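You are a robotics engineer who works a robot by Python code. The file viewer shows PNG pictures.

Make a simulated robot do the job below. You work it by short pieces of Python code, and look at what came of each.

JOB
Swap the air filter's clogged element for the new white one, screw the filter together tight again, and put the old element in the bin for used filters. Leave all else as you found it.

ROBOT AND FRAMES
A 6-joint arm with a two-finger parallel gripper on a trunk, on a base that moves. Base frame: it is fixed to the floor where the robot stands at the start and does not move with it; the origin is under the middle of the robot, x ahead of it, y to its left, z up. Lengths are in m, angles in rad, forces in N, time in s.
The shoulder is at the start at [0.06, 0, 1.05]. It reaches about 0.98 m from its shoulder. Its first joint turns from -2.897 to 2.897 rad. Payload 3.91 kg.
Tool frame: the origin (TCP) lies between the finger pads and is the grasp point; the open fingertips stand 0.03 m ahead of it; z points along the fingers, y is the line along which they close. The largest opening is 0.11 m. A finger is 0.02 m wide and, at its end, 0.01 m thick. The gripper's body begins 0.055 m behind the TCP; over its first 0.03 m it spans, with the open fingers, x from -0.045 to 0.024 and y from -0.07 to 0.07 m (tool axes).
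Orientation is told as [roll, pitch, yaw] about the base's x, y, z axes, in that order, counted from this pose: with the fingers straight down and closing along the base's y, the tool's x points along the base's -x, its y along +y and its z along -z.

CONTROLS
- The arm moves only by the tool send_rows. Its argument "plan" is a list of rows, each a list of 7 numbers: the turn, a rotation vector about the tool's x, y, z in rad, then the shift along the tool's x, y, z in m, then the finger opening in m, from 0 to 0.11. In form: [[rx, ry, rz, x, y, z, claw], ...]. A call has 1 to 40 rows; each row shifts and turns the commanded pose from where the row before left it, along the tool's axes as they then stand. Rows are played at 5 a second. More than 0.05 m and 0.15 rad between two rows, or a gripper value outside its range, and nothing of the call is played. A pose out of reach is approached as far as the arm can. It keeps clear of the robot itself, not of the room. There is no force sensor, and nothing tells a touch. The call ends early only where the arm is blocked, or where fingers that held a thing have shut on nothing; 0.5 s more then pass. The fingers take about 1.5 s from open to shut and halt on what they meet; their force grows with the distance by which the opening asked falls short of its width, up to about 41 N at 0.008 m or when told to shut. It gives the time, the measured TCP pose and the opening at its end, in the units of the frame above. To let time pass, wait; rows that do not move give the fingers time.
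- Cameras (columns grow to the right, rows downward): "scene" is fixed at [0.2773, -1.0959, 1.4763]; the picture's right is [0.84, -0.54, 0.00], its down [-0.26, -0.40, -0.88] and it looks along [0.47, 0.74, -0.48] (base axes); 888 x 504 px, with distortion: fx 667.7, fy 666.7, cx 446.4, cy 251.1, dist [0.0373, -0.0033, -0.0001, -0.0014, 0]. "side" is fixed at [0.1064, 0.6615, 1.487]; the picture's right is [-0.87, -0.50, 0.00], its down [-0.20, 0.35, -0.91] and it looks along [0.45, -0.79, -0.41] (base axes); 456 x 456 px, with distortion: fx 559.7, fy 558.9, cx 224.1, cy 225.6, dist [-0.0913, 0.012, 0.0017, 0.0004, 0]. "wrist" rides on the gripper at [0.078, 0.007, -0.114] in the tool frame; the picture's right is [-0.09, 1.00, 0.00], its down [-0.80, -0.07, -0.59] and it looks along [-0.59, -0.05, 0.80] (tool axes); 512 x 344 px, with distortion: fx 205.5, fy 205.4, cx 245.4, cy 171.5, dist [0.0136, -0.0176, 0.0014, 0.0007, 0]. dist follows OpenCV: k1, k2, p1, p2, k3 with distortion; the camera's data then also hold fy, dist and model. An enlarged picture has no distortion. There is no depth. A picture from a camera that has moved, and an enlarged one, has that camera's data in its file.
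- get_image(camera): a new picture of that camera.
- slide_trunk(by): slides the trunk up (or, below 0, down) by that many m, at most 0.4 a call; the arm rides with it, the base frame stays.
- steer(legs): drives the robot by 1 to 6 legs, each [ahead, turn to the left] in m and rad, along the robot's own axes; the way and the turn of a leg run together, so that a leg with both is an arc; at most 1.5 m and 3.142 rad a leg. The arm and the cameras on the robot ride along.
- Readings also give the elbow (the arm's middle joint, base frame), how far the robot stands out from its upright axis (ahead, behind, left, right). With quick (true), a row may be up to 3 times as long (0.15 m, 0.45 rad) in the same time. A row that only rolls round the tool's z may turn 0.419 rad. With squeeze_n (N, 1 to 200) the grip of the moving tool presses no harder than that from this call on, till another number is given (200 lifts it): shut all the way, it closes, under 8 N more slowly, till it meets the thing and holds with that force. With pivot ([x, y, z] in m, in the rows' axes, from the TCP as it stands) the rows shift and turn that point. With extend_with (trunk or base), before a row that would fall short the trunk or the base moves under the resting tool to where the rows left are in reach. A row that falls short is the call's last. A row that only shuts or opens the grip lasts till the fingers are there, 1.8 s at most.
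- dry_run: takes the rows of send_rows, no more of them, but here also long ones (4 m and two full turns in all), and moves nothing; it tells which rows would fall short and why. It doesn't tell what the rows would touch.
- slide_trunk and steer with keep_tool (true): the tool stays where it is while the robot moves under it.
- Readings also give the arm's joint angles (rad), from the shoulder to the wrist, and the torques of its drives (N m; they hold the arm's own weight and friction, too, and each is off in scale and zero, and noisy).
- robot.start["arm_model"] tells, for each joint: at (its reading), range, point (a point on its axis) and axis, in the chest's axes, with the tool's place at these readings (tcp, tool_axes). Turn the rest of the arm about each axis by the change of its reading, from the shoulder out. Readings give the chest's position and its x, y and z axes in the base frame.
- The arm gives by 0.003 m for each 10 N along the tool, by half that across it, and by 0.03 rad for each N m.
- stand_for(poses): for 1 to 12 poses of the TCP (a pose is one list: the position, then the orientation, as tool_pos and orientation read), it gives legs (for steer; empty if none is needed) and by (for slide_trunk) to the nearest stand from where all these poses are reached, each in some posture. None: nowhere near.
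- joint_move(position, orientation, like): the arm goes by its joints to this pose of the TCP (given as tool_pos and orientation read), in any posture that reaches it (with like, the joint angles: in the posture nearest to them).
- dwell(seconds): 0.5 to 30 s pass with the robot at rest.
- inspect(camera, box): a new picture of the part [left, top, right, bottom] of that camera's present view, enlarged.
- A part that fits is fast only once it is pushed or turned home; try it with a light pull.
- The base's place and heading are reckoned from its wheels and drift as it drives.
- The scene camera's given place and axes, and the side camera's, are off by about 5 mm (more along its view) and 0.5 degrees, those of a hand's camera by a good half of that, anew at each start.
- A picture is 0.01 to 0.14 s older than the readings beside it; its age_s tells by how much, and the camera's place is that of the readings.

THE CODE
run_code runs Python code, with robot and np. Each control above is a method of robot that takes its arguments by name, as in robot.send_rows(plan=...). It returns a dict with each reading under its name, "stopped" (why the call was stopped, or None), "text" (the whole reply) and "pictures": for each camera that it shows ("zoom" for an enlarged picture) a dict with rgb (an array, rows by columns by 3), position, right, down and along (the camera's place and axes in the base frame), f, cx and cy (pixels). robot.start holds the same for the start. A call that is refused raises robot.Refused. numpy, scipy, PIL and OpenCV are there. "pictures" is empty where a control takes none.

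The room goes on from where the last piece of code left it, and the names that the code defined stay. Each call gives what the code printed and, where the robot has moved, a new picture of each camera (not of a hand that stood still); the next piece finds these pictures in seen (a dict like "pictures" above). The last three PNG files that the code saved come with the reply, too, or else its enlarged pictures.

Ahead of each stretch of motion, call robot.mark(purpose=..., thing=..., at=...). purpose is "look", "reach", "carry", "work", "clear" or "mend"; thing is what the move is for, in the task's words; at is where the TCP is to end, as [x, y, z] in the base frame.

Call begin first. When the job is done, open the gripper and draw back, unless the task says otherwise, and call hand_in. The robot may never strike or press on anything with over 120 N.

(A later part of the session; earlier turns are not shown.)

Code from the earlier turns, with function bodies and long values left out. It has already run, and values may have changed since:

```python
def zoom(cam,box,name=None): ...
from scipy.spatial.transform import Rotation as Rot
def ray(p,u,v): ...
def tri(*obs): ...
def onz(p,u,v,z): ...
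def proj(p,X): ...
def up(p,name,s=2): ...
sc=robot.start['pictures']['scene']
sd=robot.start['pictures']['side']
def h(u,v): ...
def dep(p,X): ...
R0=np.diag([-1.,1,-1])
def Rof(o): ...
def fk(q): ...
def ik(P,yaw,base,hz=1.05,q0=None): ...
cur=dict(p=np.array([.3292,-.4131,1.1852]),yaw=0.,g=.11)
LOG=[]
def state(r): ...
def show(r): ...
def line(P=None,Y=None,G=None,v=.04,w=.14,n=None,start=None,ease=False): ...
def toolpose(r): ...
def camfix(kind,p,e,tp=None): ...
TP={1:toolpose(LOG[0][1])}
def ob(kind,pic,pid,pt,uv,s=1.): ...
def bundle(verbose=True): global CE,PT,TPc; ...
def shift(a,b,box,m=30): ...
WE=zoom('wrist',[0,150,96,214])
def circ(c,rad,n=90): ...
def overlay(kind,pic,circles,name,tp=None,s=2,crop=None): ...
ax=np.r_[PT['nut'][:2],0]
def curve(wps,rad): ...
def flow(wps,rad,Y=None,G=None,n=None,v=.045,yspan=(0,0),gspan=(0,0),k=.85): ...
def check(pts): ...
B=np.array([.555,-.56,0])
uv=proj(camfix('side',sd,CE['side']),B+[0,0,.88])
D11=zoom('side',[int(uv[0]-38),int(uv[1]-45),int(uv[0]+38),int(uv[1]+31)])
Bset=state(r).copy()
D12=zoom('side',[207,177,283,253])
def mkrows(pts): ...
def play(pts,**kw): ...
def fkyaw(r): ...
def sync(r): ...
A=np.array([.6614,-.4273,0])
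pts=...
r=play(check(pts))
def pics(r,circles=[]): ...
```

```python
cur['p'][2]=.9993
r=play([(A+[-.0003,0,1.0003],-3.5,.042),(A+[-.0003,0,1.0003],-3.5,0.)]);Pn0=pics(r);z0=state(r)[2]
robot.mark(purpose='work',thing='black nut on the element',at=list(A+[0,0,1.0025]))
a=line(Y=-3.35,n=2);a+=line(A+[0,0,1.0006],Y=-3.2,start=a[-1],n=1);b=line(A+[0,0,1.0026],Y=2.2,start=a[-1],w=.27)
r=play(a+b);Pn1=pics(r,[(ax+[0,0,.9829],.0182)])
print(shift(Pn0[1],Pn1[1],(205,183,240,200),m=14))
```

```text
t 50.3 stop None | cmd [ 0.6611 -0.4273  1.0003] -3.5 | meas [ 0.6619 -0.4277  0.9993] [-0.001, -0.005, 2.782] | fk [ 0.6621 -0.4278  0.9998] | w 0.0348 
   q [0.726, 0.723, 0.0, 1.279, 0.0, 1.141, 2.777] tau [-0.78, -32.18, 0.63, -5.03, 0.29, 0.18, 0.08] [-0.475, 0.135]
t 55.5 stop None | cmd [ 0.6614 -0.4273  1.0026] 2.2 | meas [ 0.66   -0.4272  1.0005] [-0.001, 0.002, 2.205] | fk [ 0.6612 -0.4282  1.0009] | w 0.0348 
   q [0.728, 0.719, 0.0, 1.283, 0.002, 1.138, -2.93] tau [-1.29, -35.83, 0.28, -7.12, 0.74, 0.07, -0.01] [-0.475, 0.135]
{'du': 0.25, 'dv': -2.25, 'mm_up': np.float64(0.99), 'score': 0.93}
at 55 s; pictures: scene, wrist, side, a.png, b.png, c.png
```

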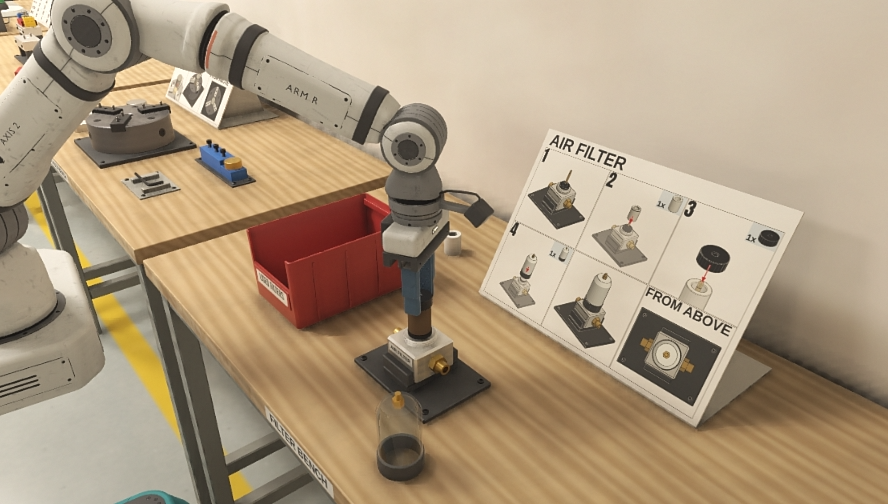

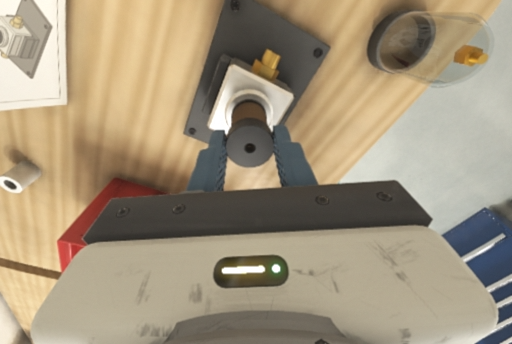

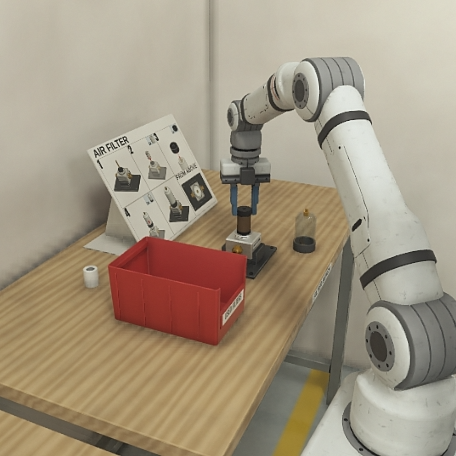

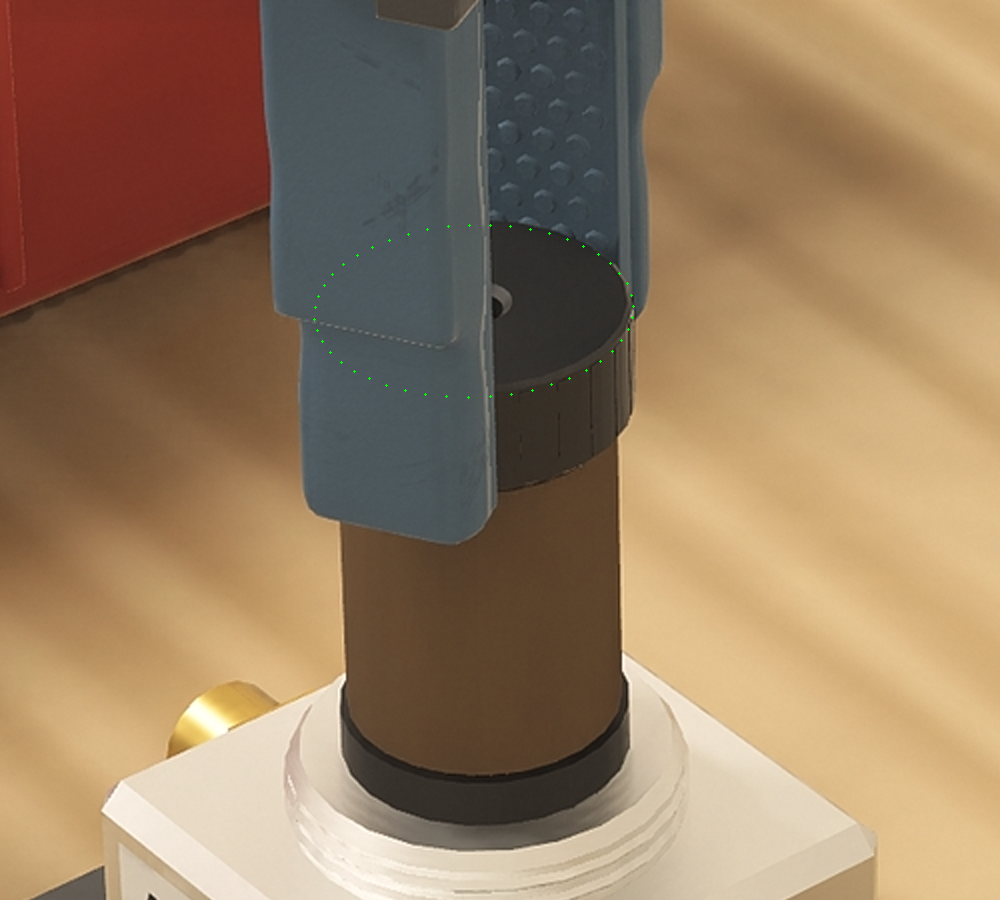

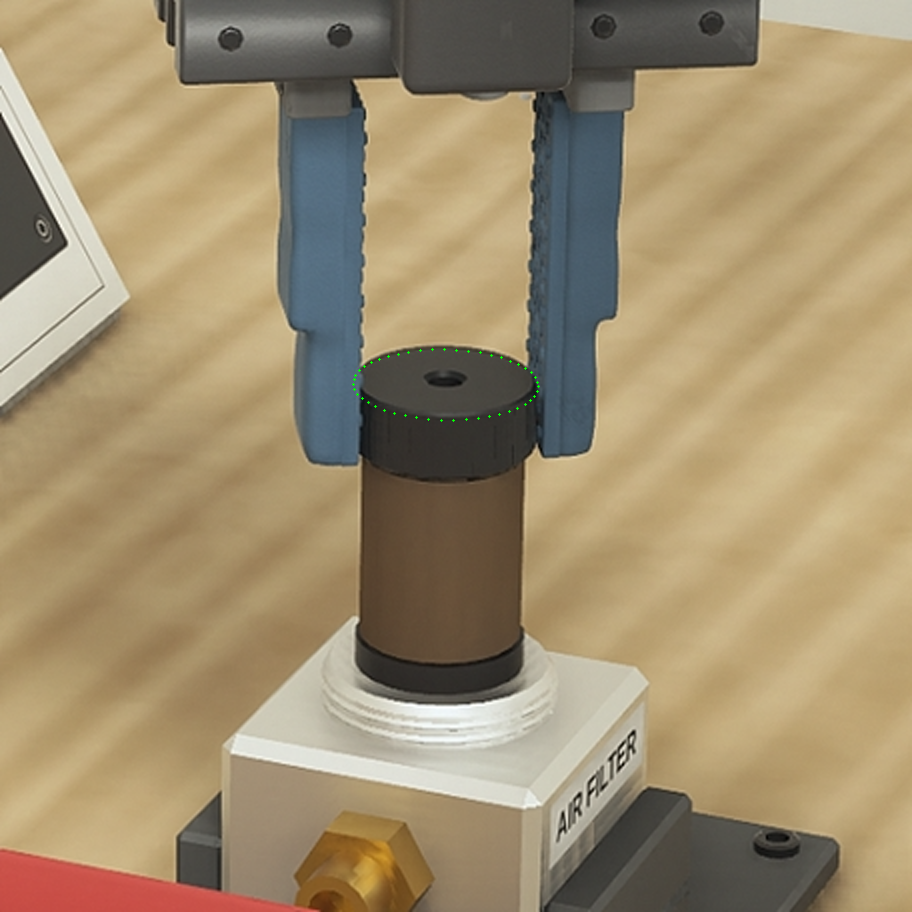

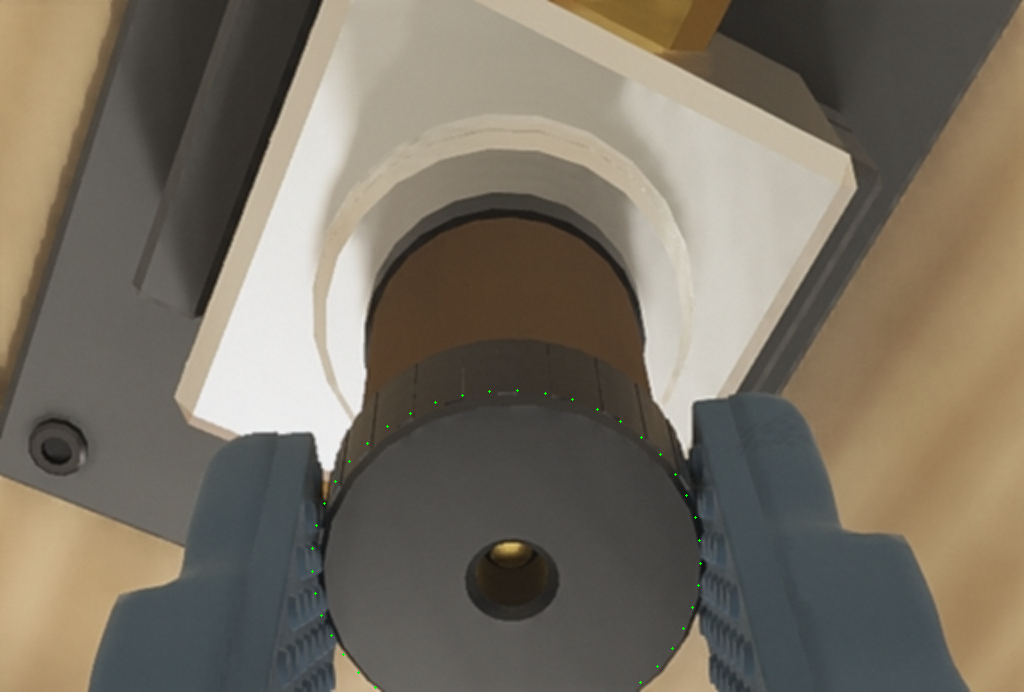

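```python
def nut_off_stroke(z):
    robot.mark(purpose='work',thing='black nut on the element',at=list(A+[0,0,z+.003]))
    a=[(A+[0,0,z],2.2,.047)];b=line(Y=-3.5,w=.41,start=a[-1]);c=[(A+[0,0,z],-3.5,0.)]
    r=play(a+a+b+c);z0=state(r)[2];cur['p'][2]=z0
    for Y in (-.65,2.2):
        zz=z0+.002+(Y+3.5)/6283
        a=line(A+[0,0,zz-.0003],Y=cur['yaw']+.14,n=1);b=line(A+[0,0,zz],Y=Y,w=.28,start=a[-1])
        r=play(a+b);P=pics(r);s=shift(Pn0[1],P[1],(205,183,240,200),m=24);print(s,state(r)[2]-z0)
        if r['joint torques'][1]>-32.6 and state(r)[2]-z0>.0015: print('free?');break
    return r,P
r,Pn2=nut_off_stroke(1.0022)
```

```text
t 60.0 stop None | cmd [ 0.6614 -0.4273  1.0022] -3.5 | meas [ 0.6609 -0.427   1.0028] [0.001, 0.002, 2.784] | fk [ 0.6619 -0.4276  1.0036] | w 0.0348 
   q [0.726, 0.716, 0.0, 1.281, 0.0, 1.141, 2.775] tau [0.58, -30.94, 0.22, -4.96, 0.14, 0.08, 0.09] [-0.475, 0.135]
t 62.7 stop None | cmd [ 0.6614 -0.4273  1.006 ] -0.65 | meas [ 0.6611 -0.4269  1.0033] [-0.001, 0.001, -0.65] | fk [ 0.6614 -0.4274  1.004 ] | w 0.0345 
   q [0.726, 0.717, 0.0, 1.278, 0.0, 1.148, -0.075] tau [0.5, -34.61, -0.21, -6.93, 0.39, 0.03, 0.06] [-0.475, 0.135]
{'du': 0.25, 'dv': -3.25, 'mm_up': np.float64(1.43), 'score': 0.96} 0.00041324717710966574
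t 65.4 stop None | cmd [ 0.6614 -0.4273  1.0065] 2.2 | meas [ 0.6605 -0.4266  1.003 ] [0.0, -0.004, 2.206] | fk [ 0.6614 -0.4271  1.0047] | w 0.0345 
   q [0.726, 0.717, 0.0, 1.276, 0.0, 1.152, -2.932] tau [-0.22, -31.98, 0.35, -6.2, 0.38, -0.1, -0.05] [-0.475, 0.135]
{'du': 0.25, 'dv': -4.25, 'mm_up': np.float64(1.86), 'score': 0.95} 0.0011201046153295202
at 65 s; pictures: scene, wrist, side, a.png, b.png, c.png
```

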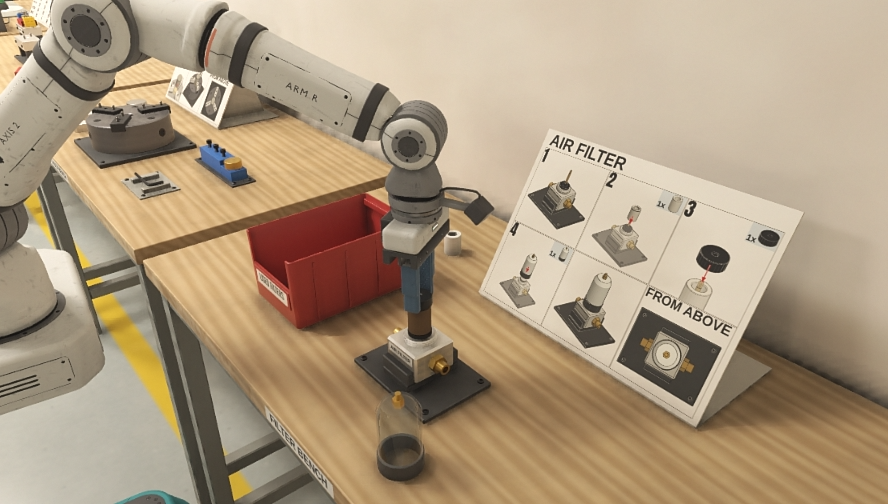

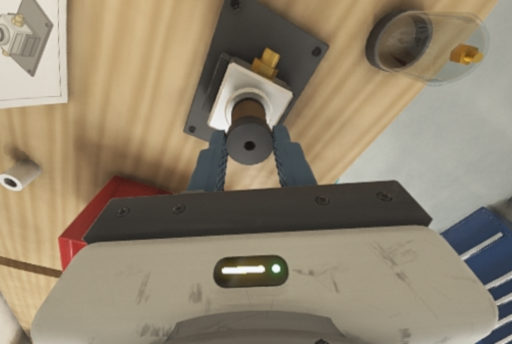

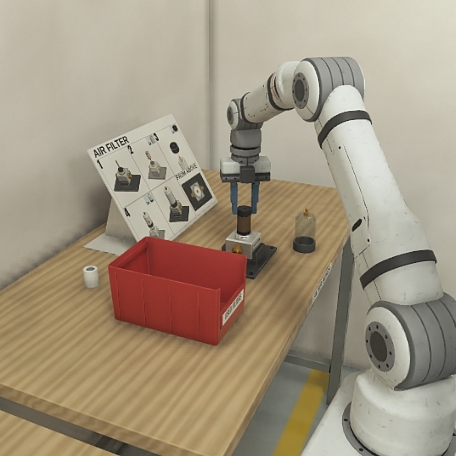

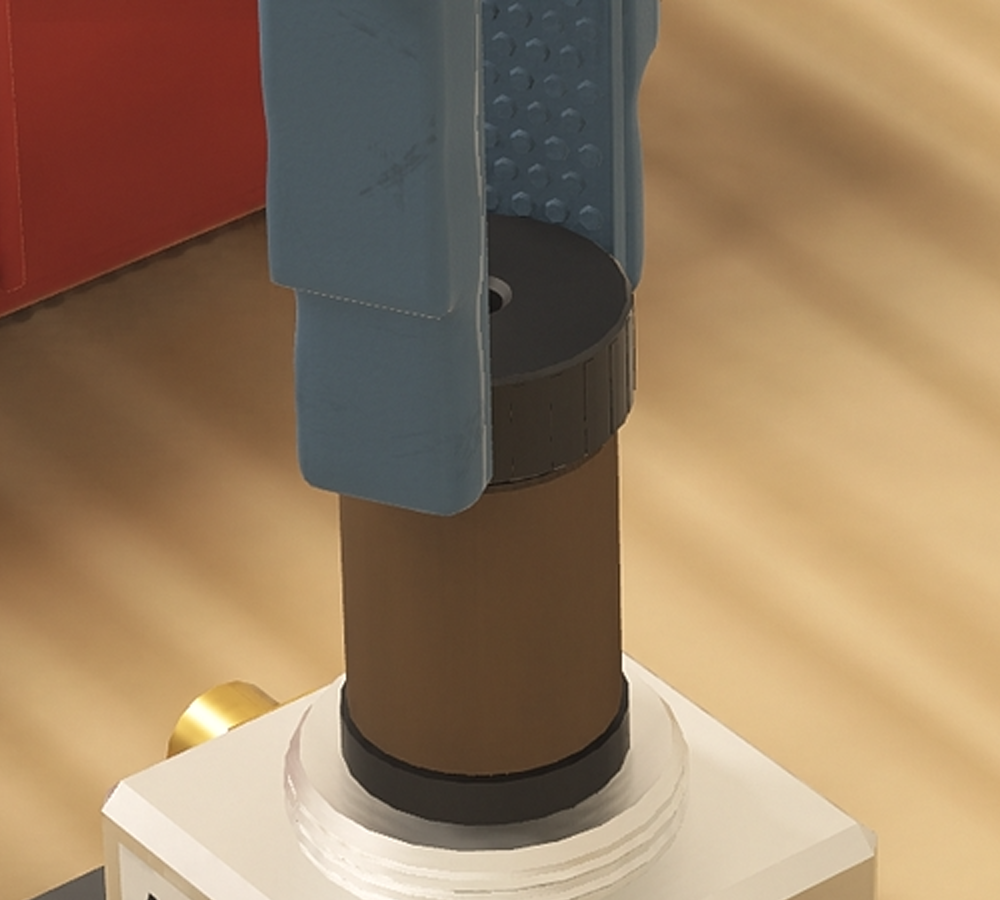

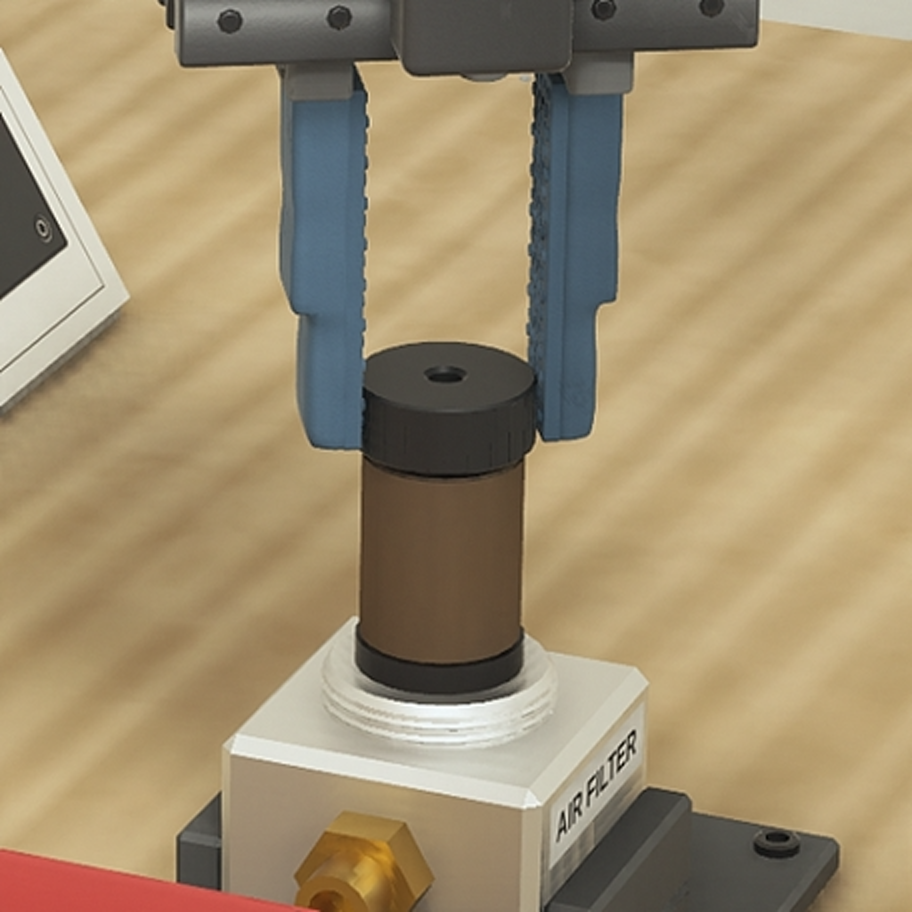

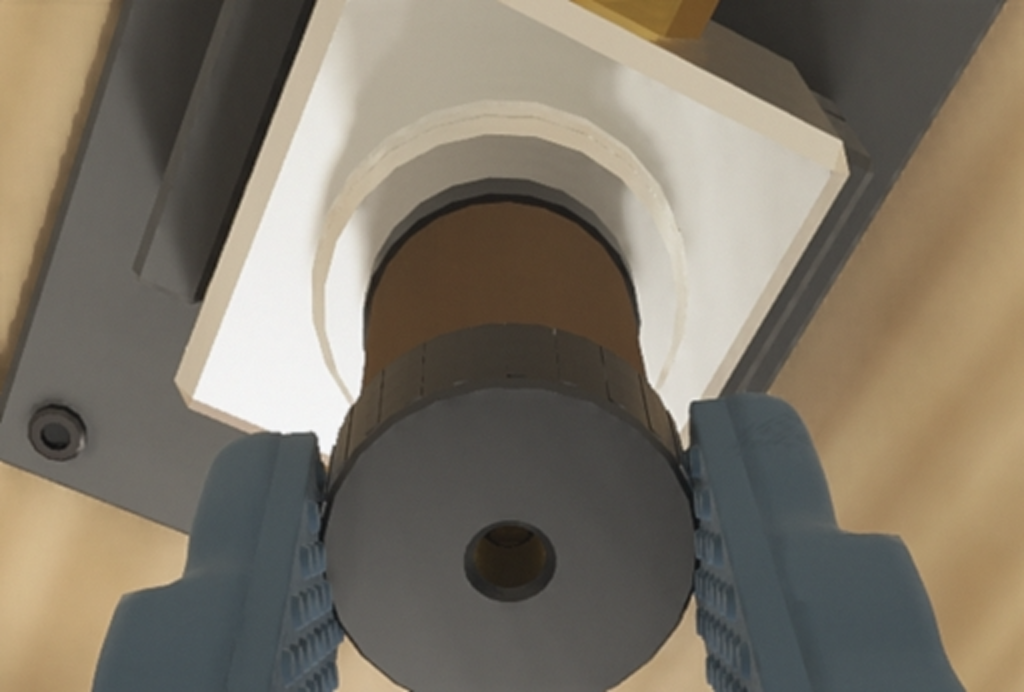

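```python
def regrip(z,Y0,g,**kw):
    a=[(A+[0,0,z],cur['yaw'],g)];b=line(Y=Y0,w=.41,start=a[-1])
    r=play(a+a+b);cur['p'][2]=state(r)[2]
    r=play([(A+[0,0,z],Y0,g-.006),(A+[0,0,z],Y0,0.)],**kw);return r
def nut_off_stroke(z,done):
    robot.mark(purpose='work',thing='black nut on the element',at=list(A+[0,0,z+.003]))
    r=regrip(z,-3.5,.047);z0=state(r)[2]
    for Y in (-1.6,0.3,2.2):
        zz=z+.003+(Y+3.5)/6283
        a=line(A+[0,0,zz-.0003],Y=cur['yaw']+.14,n=1);b=line(A+[0,0,zz],Y=Y,w=.28,start=a[-1])
        r=play(a+b);P=pics(r);print(state(r)[2]-z0,(Y+3.5)/6283)
        if state(r)[2]-z0-(Y+3.5)/6283>.0013: print('free?');break
    return r,P
r,Pn3=nut_off_stroke(1.0032,11.4)
print(shift(Pn0[1],Pn3[1],(205,183,240,200),m=24))
```

```text
t 69.0 stop None | cmd [ 0.6614 -0.4273  1.0032] -3.5 | meas [ 0.6605 -0.4265  1.0008] [-0.003, -0.001, 2.778] | fk [ 0.6613 -0.4281  1.0014] | w 0.0473 
   q [0.728, 0.721, 0.0, 1.278, 0.003, 1.145, 2.777] tau [0.45, -30.07, 0.37, -5.43, -0.03, 0.24, -0.03] [-0.475, 0.135]
t 70.2 stop None | cmd [ 0.6614 -0.4273  1.0032] -3.5 | meas [ 0.6606 -0.4271  1.0036] [-0.003, -0.002, 2.779] | fk [ 0.6615 -0.4283  1.0028] | w 0.0348 
   q [0.728, 0.721, 0.0, 1.274, 0.003, 1.15, 2.775] tau [0.0, -34.73, 0.28, -6.09, -0.08, -0.21, 0.11] [-0.475, 0.135]
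t 72.3 stop None | cmd [ 0.6614 -0.4273  1.0065] -1.6 | meas [ 0.6607 -0.426   1.0035] [-0.002, 0.004, -1.595] | fk [ 0.6612 -0.4271  1.0036] | w 0.0348 
   q [0.726, 0.717, 0.0, 1.279, 0.0, 1.148, 0.871] tau [-0.4, -38.81, 0.53, -8.74, 0.2, -0.5, 0.0] [-0.475, 0.135]
0.000813128651249162 0.000302403310520452
t 74.5 stop None | cmd [ 0.6614 -0.4273  1.0068] 0.3 | meas [ 0.6605 -0.4264  1.0038] [0.002, 0.006, 0.304] | fk [ 0.6608 -0.428   1.0047] | w 0.0348 
   q [0.726, 0.717, 0.0, 1.276, -0.005, 1.152, -1.026] tau [0.19, -37.04, 0.36, -7.8, 0.5, -0.56, -0.06] [-0.475, 0.135]
0.0018740441256481777 0.000604806621040904
t 76.4 stop None | cmd [ 0.6614 -0.4273  1.0071] 2.2 | meas [ 0.661  -0.4268  1.0034] [0.002, 0.0, 2.203] | fk [ 0.6612 -0.4275  1.0043] | w 0.0348 
   q [0.726, 0.716, 0.0, 1.279, -0.002, 1.147, -2.927] tau [-1.37, -37.95, 0.62, -7.69, 0.9, -0.34, -0.07] [-0.475, 0.135]
0.0014564779925205773 0.000907209931561356
{'du': 0.25, 'dv': -6.5, 'mm_up': np.float64(2.85), 'score': 0.95}
at 76 s; pictures: scene, wrist, side, a.png, b.png, c.png
```

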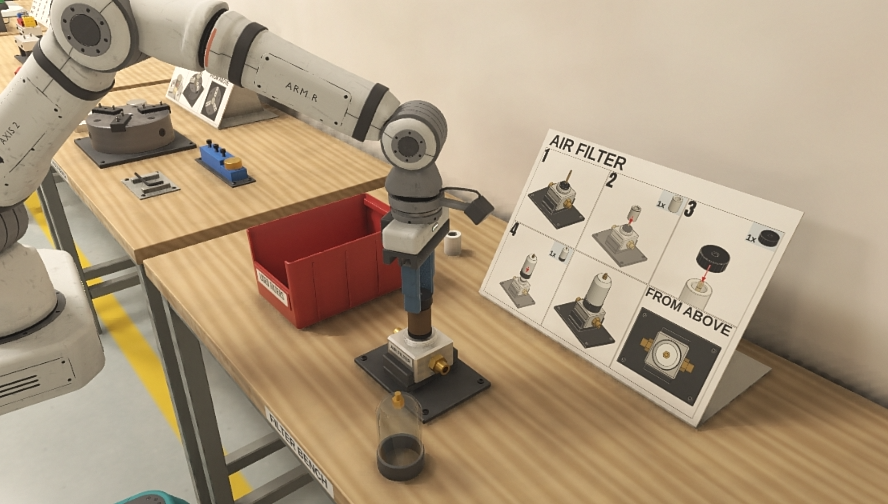

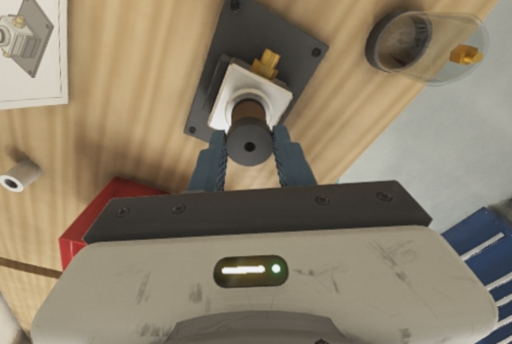

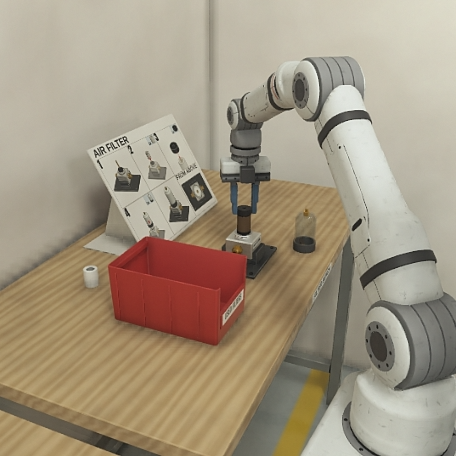

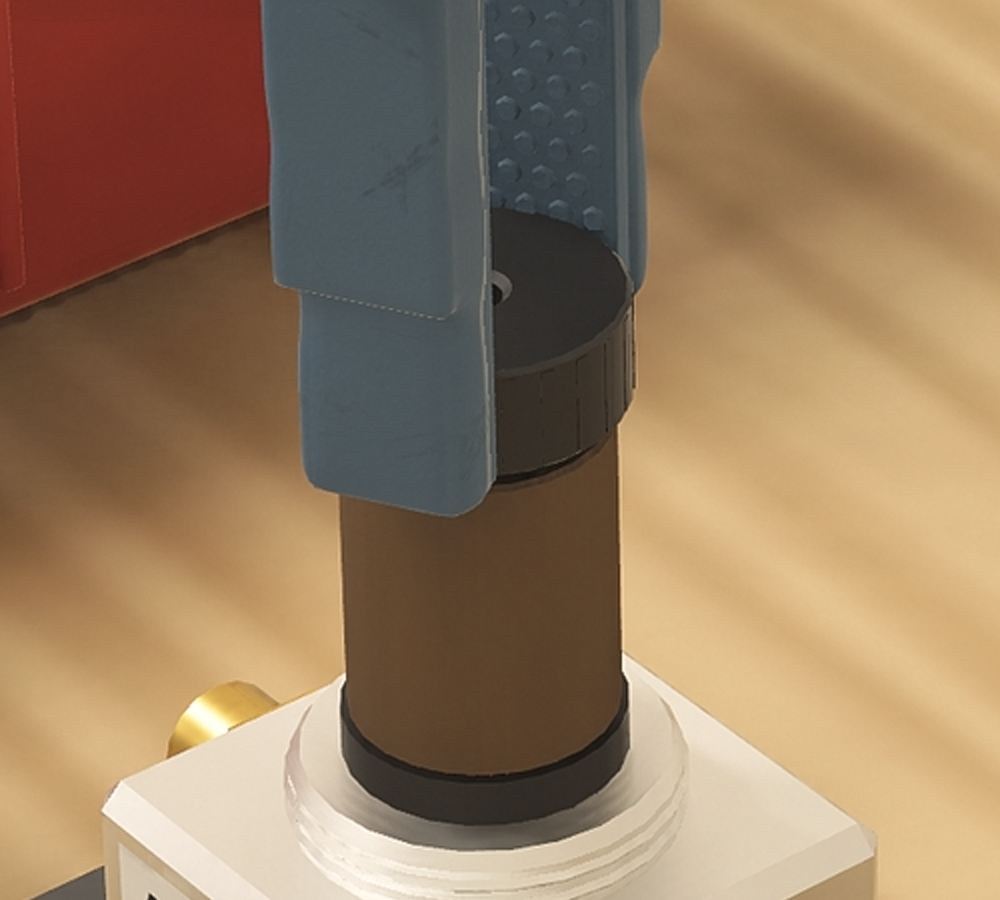

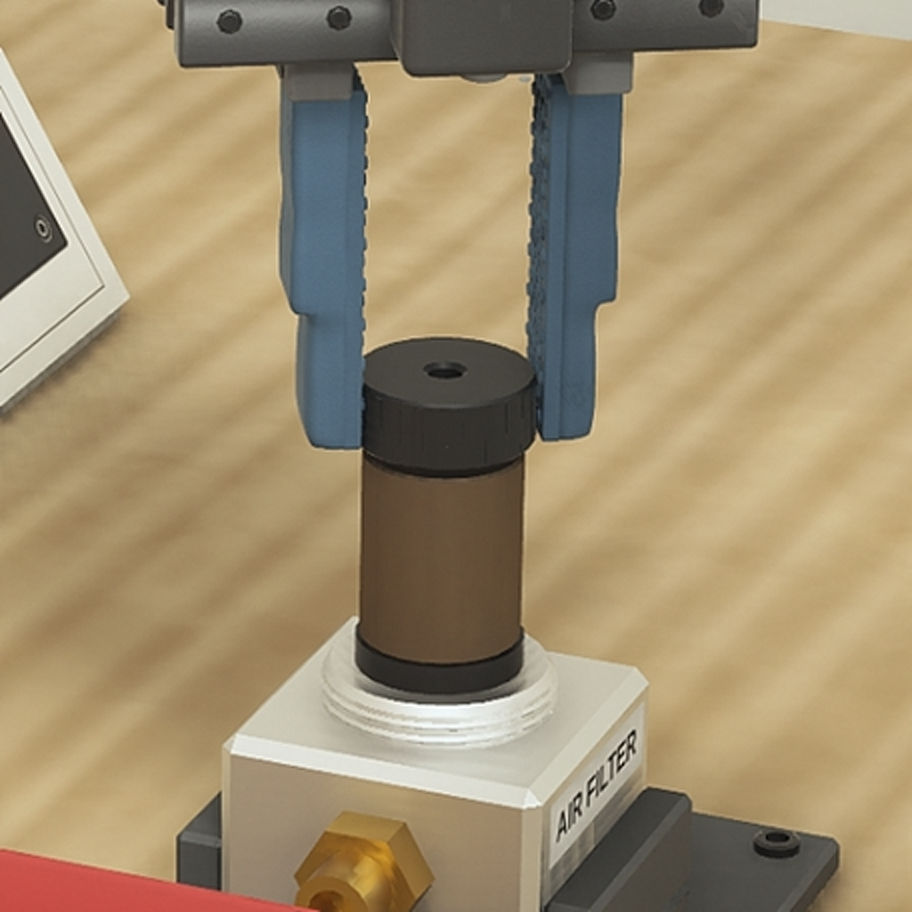

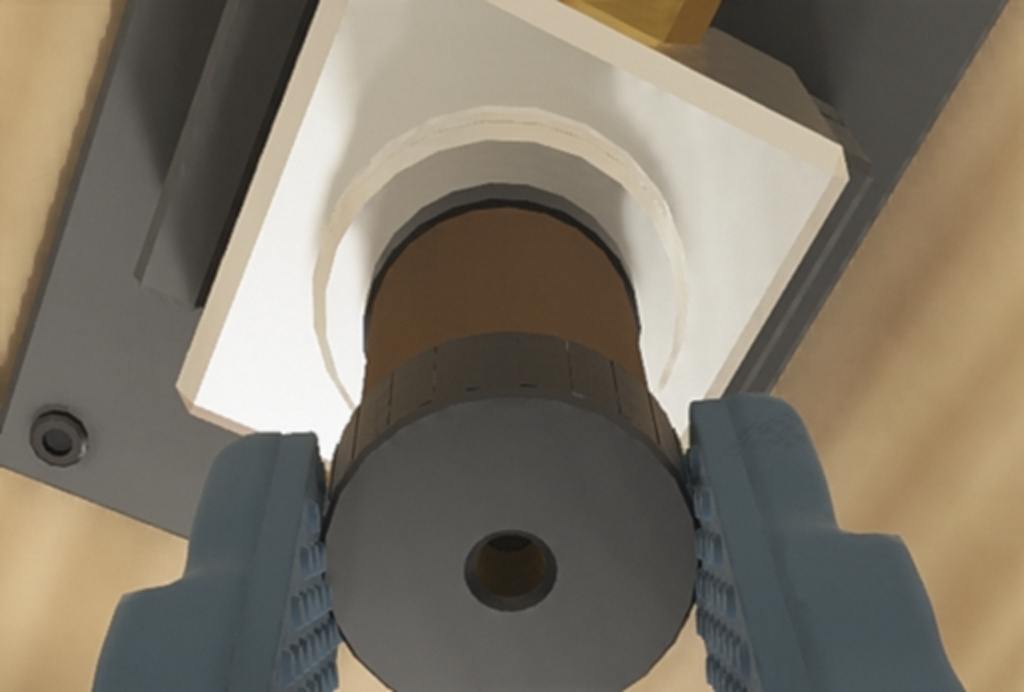

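```python
def regrip(z,Y0,g,**kw):
    a=[(A+[0,0,z],cur['yaw'],g)];b=line(Y=Y0,w=.41,start=a[-1])
    return play(a+a+b+[(A+[0,0,z],Y0,0.)],**kw)
cur['p'][2]+=.0007
r,Pn4=nut_off_stroke(1.004,17.1)
print(shift(Pn0[1],Pn4[1],(205,183,240,200),m=24))
```

```text
t 80.7 stop None | cmd [ 0.6614 -0.4273  1.004 ] -3.5 | meas [ 0.6606 -0.427   1.0033] [-0.002, -0.002, 2.788] | fk [ 0.6619 -0.4276  1.0034] | w 0.0349 
   q [0.726, 0.719, 0.0, 1.276, 0.0, 1.148, 2.77] tau [-1.23, -30.25, 0.04, -5.12, 0.62, 0.19, 0.02] [-0.475, 0.135]
t 82.7 stop None | cmd [ 0.6614 -0.4273  1.0073] -1.6 | meas [ 0.6607 -0.427   1.0036] [-0.006, 0.005, -1.596] | fk [ 0.6615 -0.428   1.0035] | w 0.0349 
   q [0.726, 0.721, 0.0, 1.272, -0.002, 1.154, 0.871] tau [-0.35, -35.99, 0.0, -7.81, 0.47, -0.51, 0.12] [-0.475, 0.135]
0.0001249752767622514 0.000302403310520452
t 84.7 stop None | cmd [ 0.6614 -0.4273  1.0076] 0.3 | meas [ 0.6614 -0.4274  1.0034] [0.003, 0.007, 0.306] | fk [ 0.662  -0.4278  1.0048] | w 0.0349 
   q [0.724, 0.719, 0.0, 1.272, -0.007, 1.154, -1.028] tau [0.34, -35.73, 0.72, -8.01, 0.56, -0.45, -0.02] [-0.475, 0.135]
0.0014169667356949134 0.000604806621040904
t 86.6 stop None | cmd [ 0.6614 -0.4273  1.0079] 2.2 | meas [ 0.6612 -0.4274  1.0037] [0.001, 0.001, 2.208] | fk [ 0.6615 -0.4272  1.0043] | w 0.0349 
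   q [0.726, 0.716, 0.0, 1.279, 0.0, 1.147, -2.932] tau [-1.36, -36.96, 0.57, -7.49, 0.4, 0.05, 0.04] [-0.475, 0.135]
0.0008740587174111969 0.000907209931561356
{'du': 0.5, 'dv': -8.5, 'mm_up': np.float64(3.73), 'score': 0.94}
at 87 s; pictures: scene, wrist, side, a.png, b.png, c.png
```

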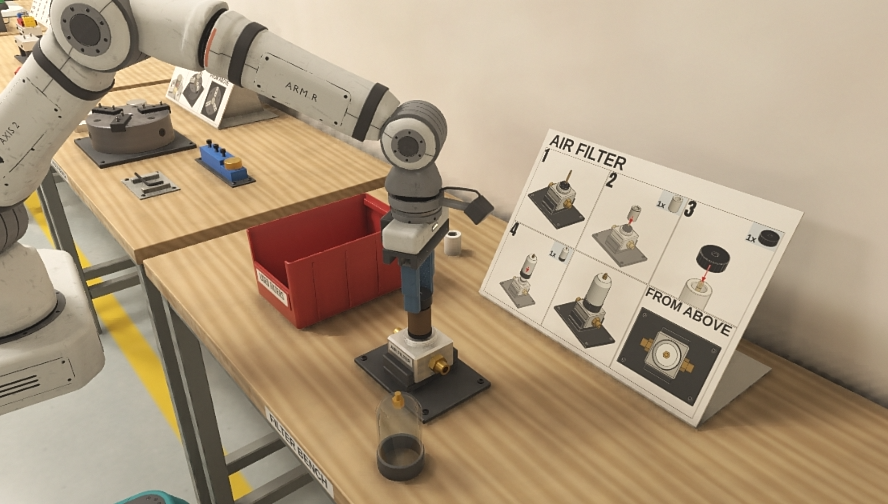

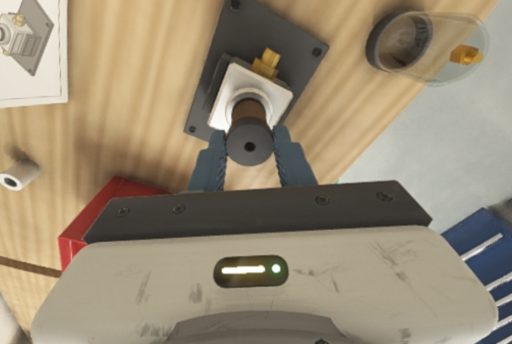

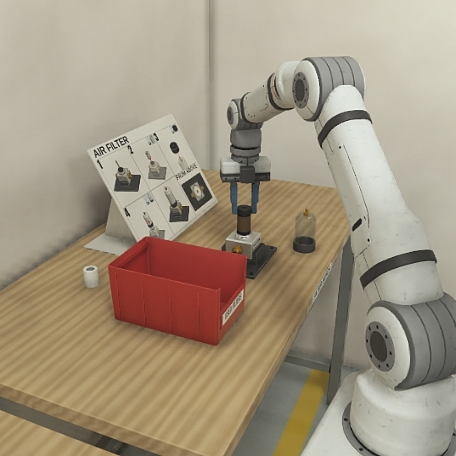

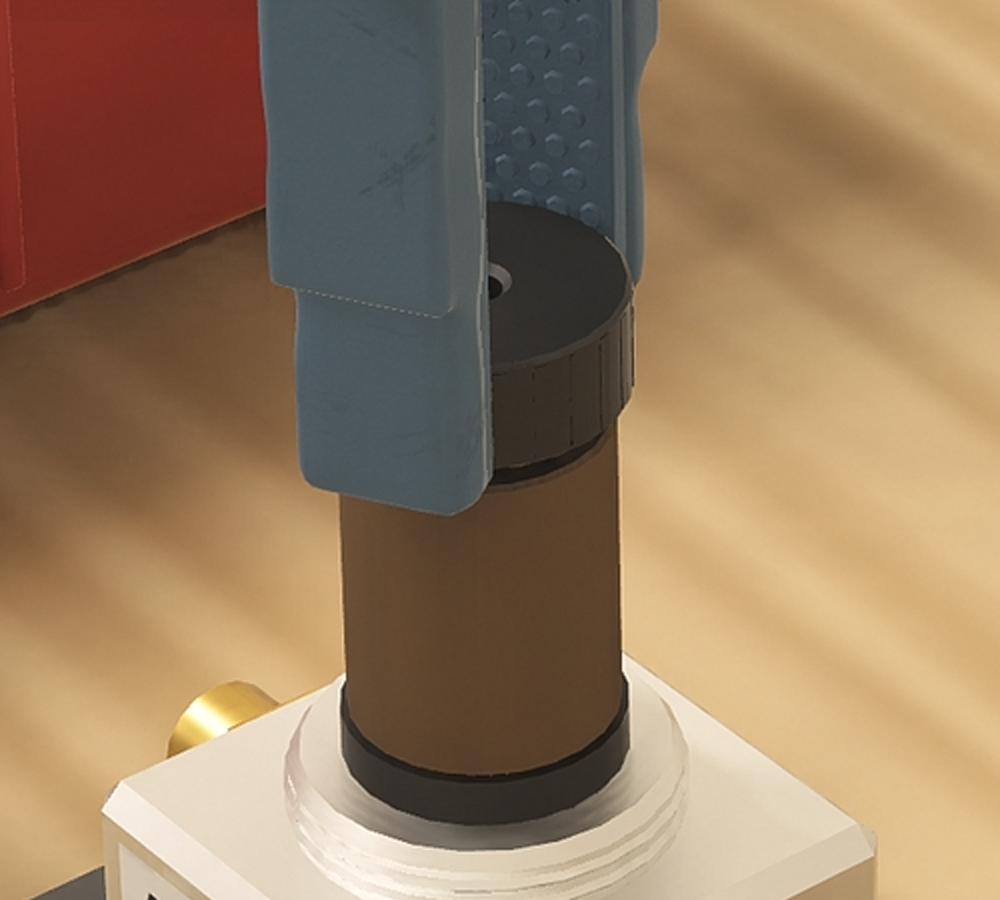

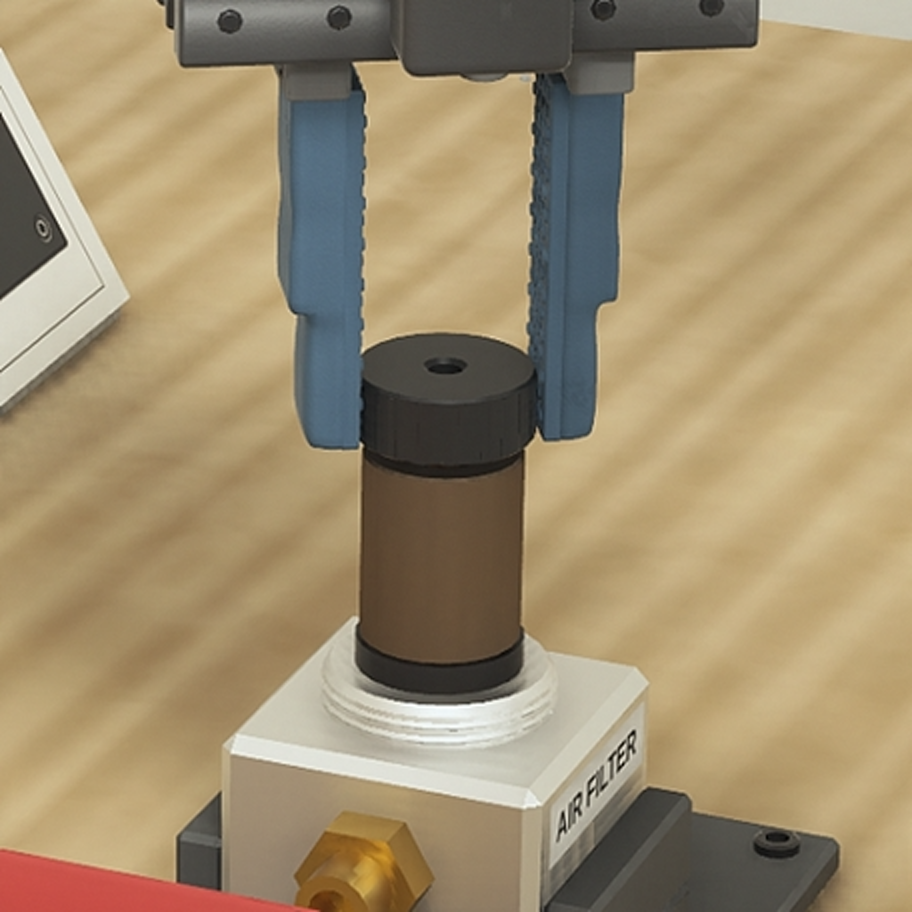

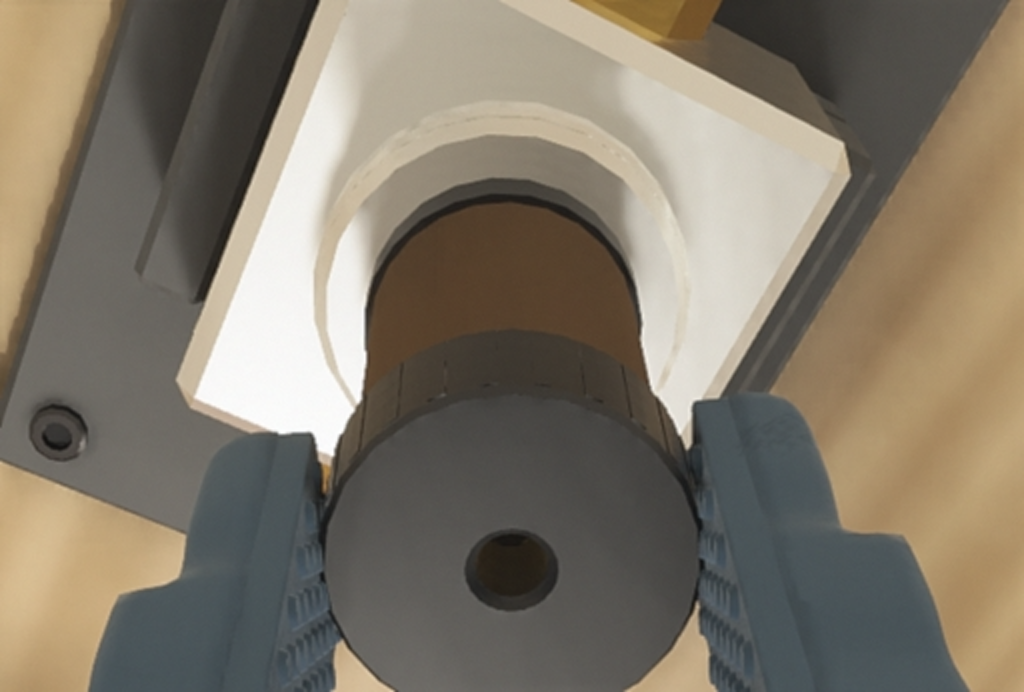

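```python
def nut_off_stroke(z):
    robot.mark(purpose='work',thing='black nut on the element',at=list(A+[0,0,z+.003]))
    r=regrip(z,-3.5,.047);z0=state(r)[2];free=False
    for Y in (-.7,2.2):
        zz=z+.003+(Y+3.5)/6283
        a=line(A+[0,0,zz-.0003],Y=cur['yaw']+.14,n=1);b=line(A+[0,0,zz],Y=Y,w=.28,start=a[-1])
        r=play(a+b);P=pics(r);print(state(r)[2]-z0,(Y+3.5)/6283)
        if state(r)[2]-z0-(Y+3.5)/6283>.0013 or r['joint torques'][1]>-32.5: print('free?');free=True;break
    return r,P,free
r,Pn5,free=nut_off_stroke(1.0055)
print(shift(Pn0[1],Pn5[1],(205,183,240,200),m=24))
```

```text
t 90.9 stop None | cmd [ 0.6614 -0.4273  1.0055] -3.5 | meas [ 0.6609 -0.4273  1.0032] [-0.002, -0.002, 2.781] | fk [ 0.6615 -0.4273  1.004 ] | w 0.035 
   q [0.726, 0.717, 0.0, 1.278, 0.0, 1.148, 2.775] tau [-1.03, -29.55, 0.56, -5.09, 0.52, 0.3, 0.09] [-0.475, 0.135]
t 93.5 stop None | cmd [ 0.6614 -0.4273  1.0089] -0.7 | meas [ 0.663  -0.4276  1.0082] [-0.002, -0.003, -0.696] | fk [ 0.6623 -0.4287  1.0078] | w 0.035 
   q [0.726, 0.716, 0.0, 1.269, -0.002, 1.155, -0.026] tau [0.36, -31.14, 0.65, -5.34, -0.12, 0.29, 0.08] [-0.475, 0.135]
0.003825060338054742 0.00044564698392487664
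free?
{'du': -1.25, 'dv': -19.5, 'mm_up': np.float64(8.56), 'score': 0.95}
at 94 s; pictures: scene, wrist, side, a.png, b.png, c.png
```

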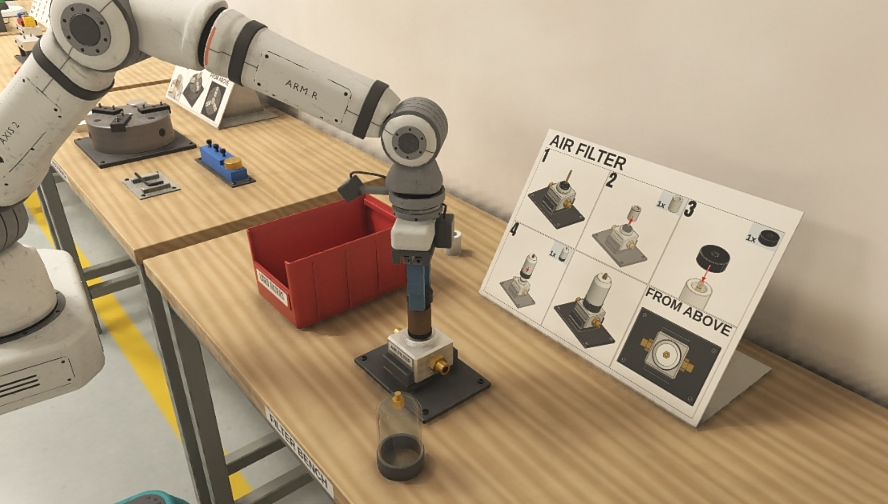

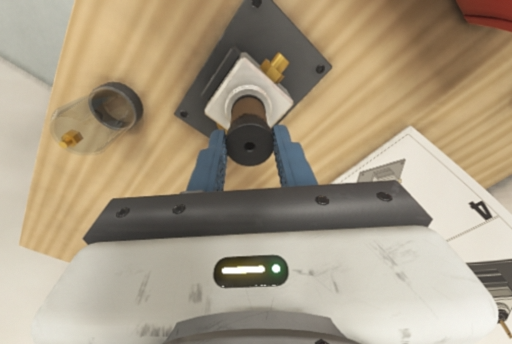

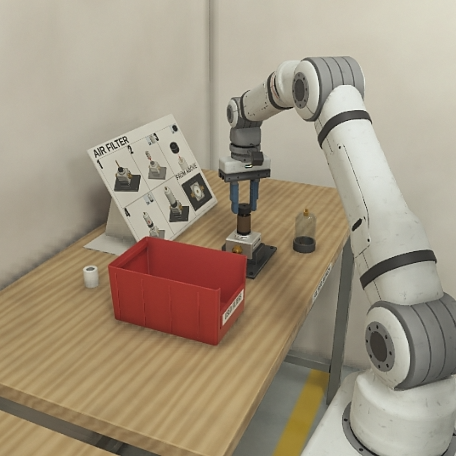

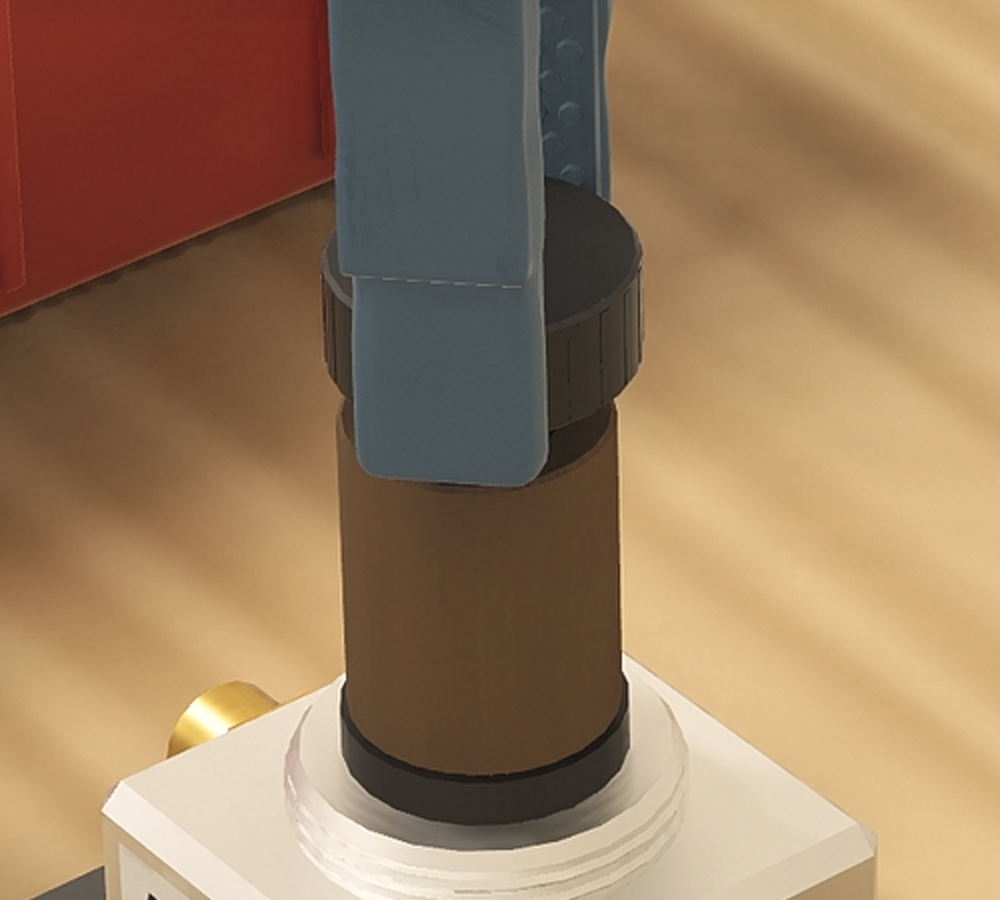

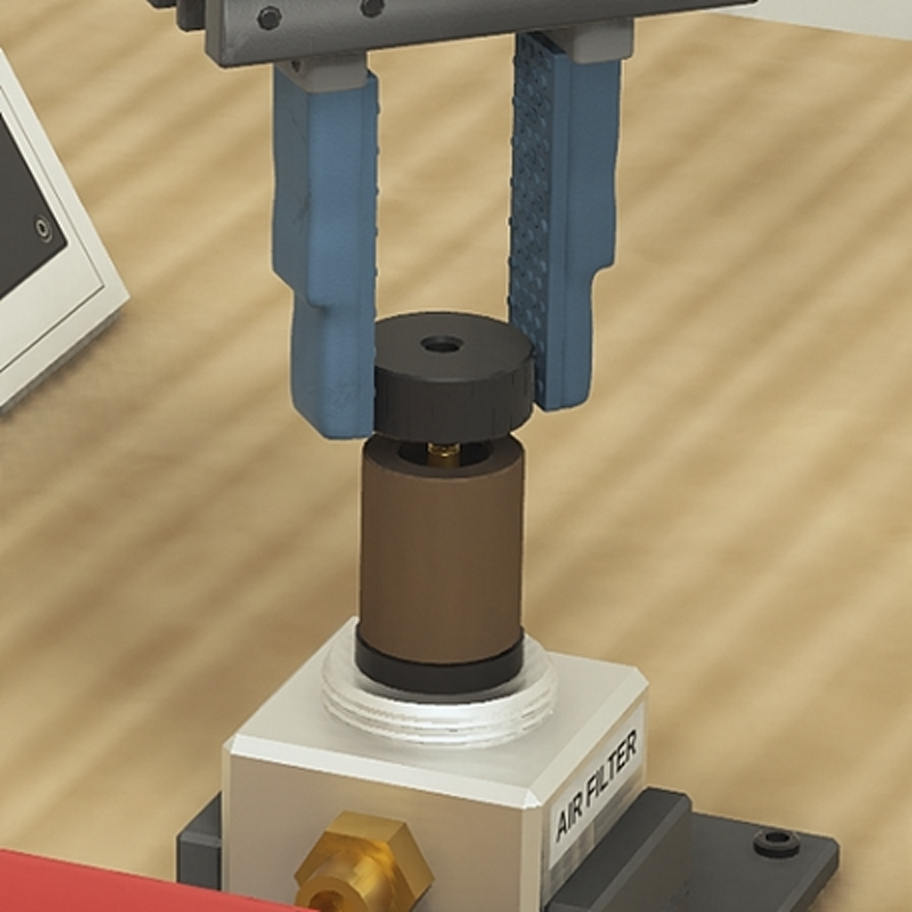

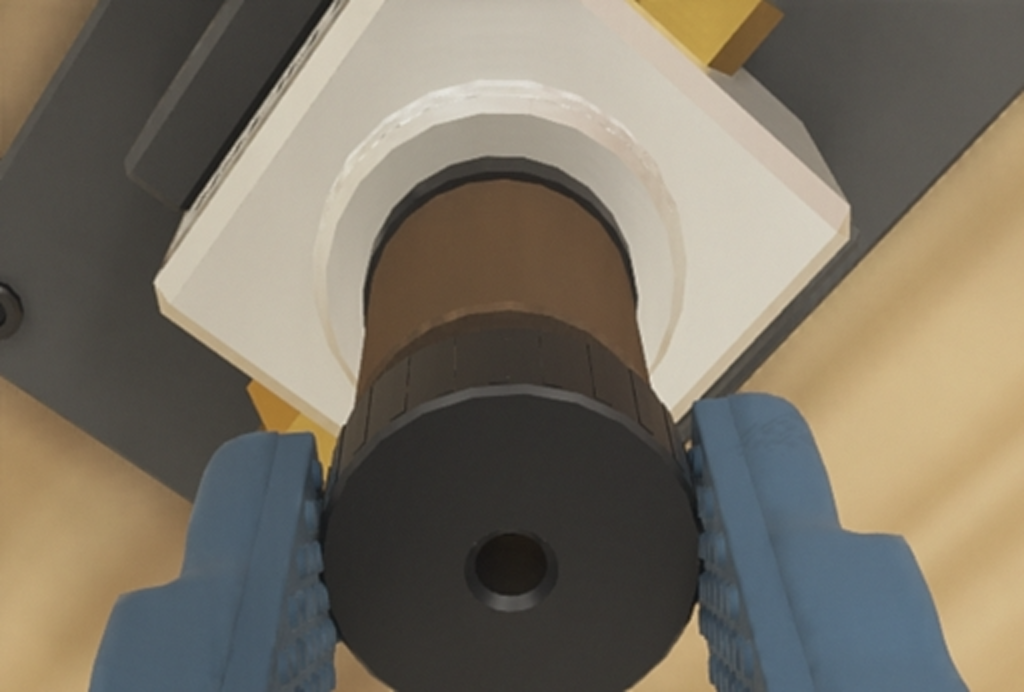

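```python
cur['p'][2]-=.0009
NP=np.array([.535,-.39,0])
robot.mark(purpose='carry',thing='black nut',at=list(NP+[0,0,.88]))
pts=flow([A+[0,0,1.03],NP+[0,0,1.03],NP+[0,0,.885]],[(.014,.03),(.07,.09)],Y=-.8,n=11)
pts+=line(NP+[0,0,.8795],n=2,start=pts[-1])
r=play(check(pts));TP[14]=toolpose(r)
def look(X,names=('a.png','b.png')):
    uv=proj(camfix('scene',sc,CE['scene']),X);l=int(np.clip(uv[0]-75,0,738));t=int(np.clip(uv[1]-42,0,419));S=zoom('scene',[l,t,l+150,t+85],names[0])
    uv=proj(camfix('side',sd,CE['side']),X);D=zoom('side',[int(uv[0]-38),int(uv[1]-38),int(uv[0]+38),int(uv[1]+38)])
    if names[1]: up(D,names[1])
    return S,D
L14=look(NP+[0,0,.87]);D14=zoom('side',[207,177,283,253]);up(D14,'c.png');S14=zoom('scene',[345,270,495,355])
```

```text
t 96.5 stop None | cmd [ 0.535  -0.39    0.8795] -0.8 | meas [ 0.5351 -0.3893  0.8809] [-0.002, -0.002, -0.798] | fk [ 0.5357 -0.3917  0.8802] | w 0.035 
   q [0.833, 0.635, 0.0, 1.829, -0.002, 0.677, -0.033] tau [0.13, -21.59, 0.16, -2.89, -0.06, -0.03, 0.09] [-0.475, 0.135]
at 97 s; pictures: scene, wrist, side, a.png, b.png, c.png
```

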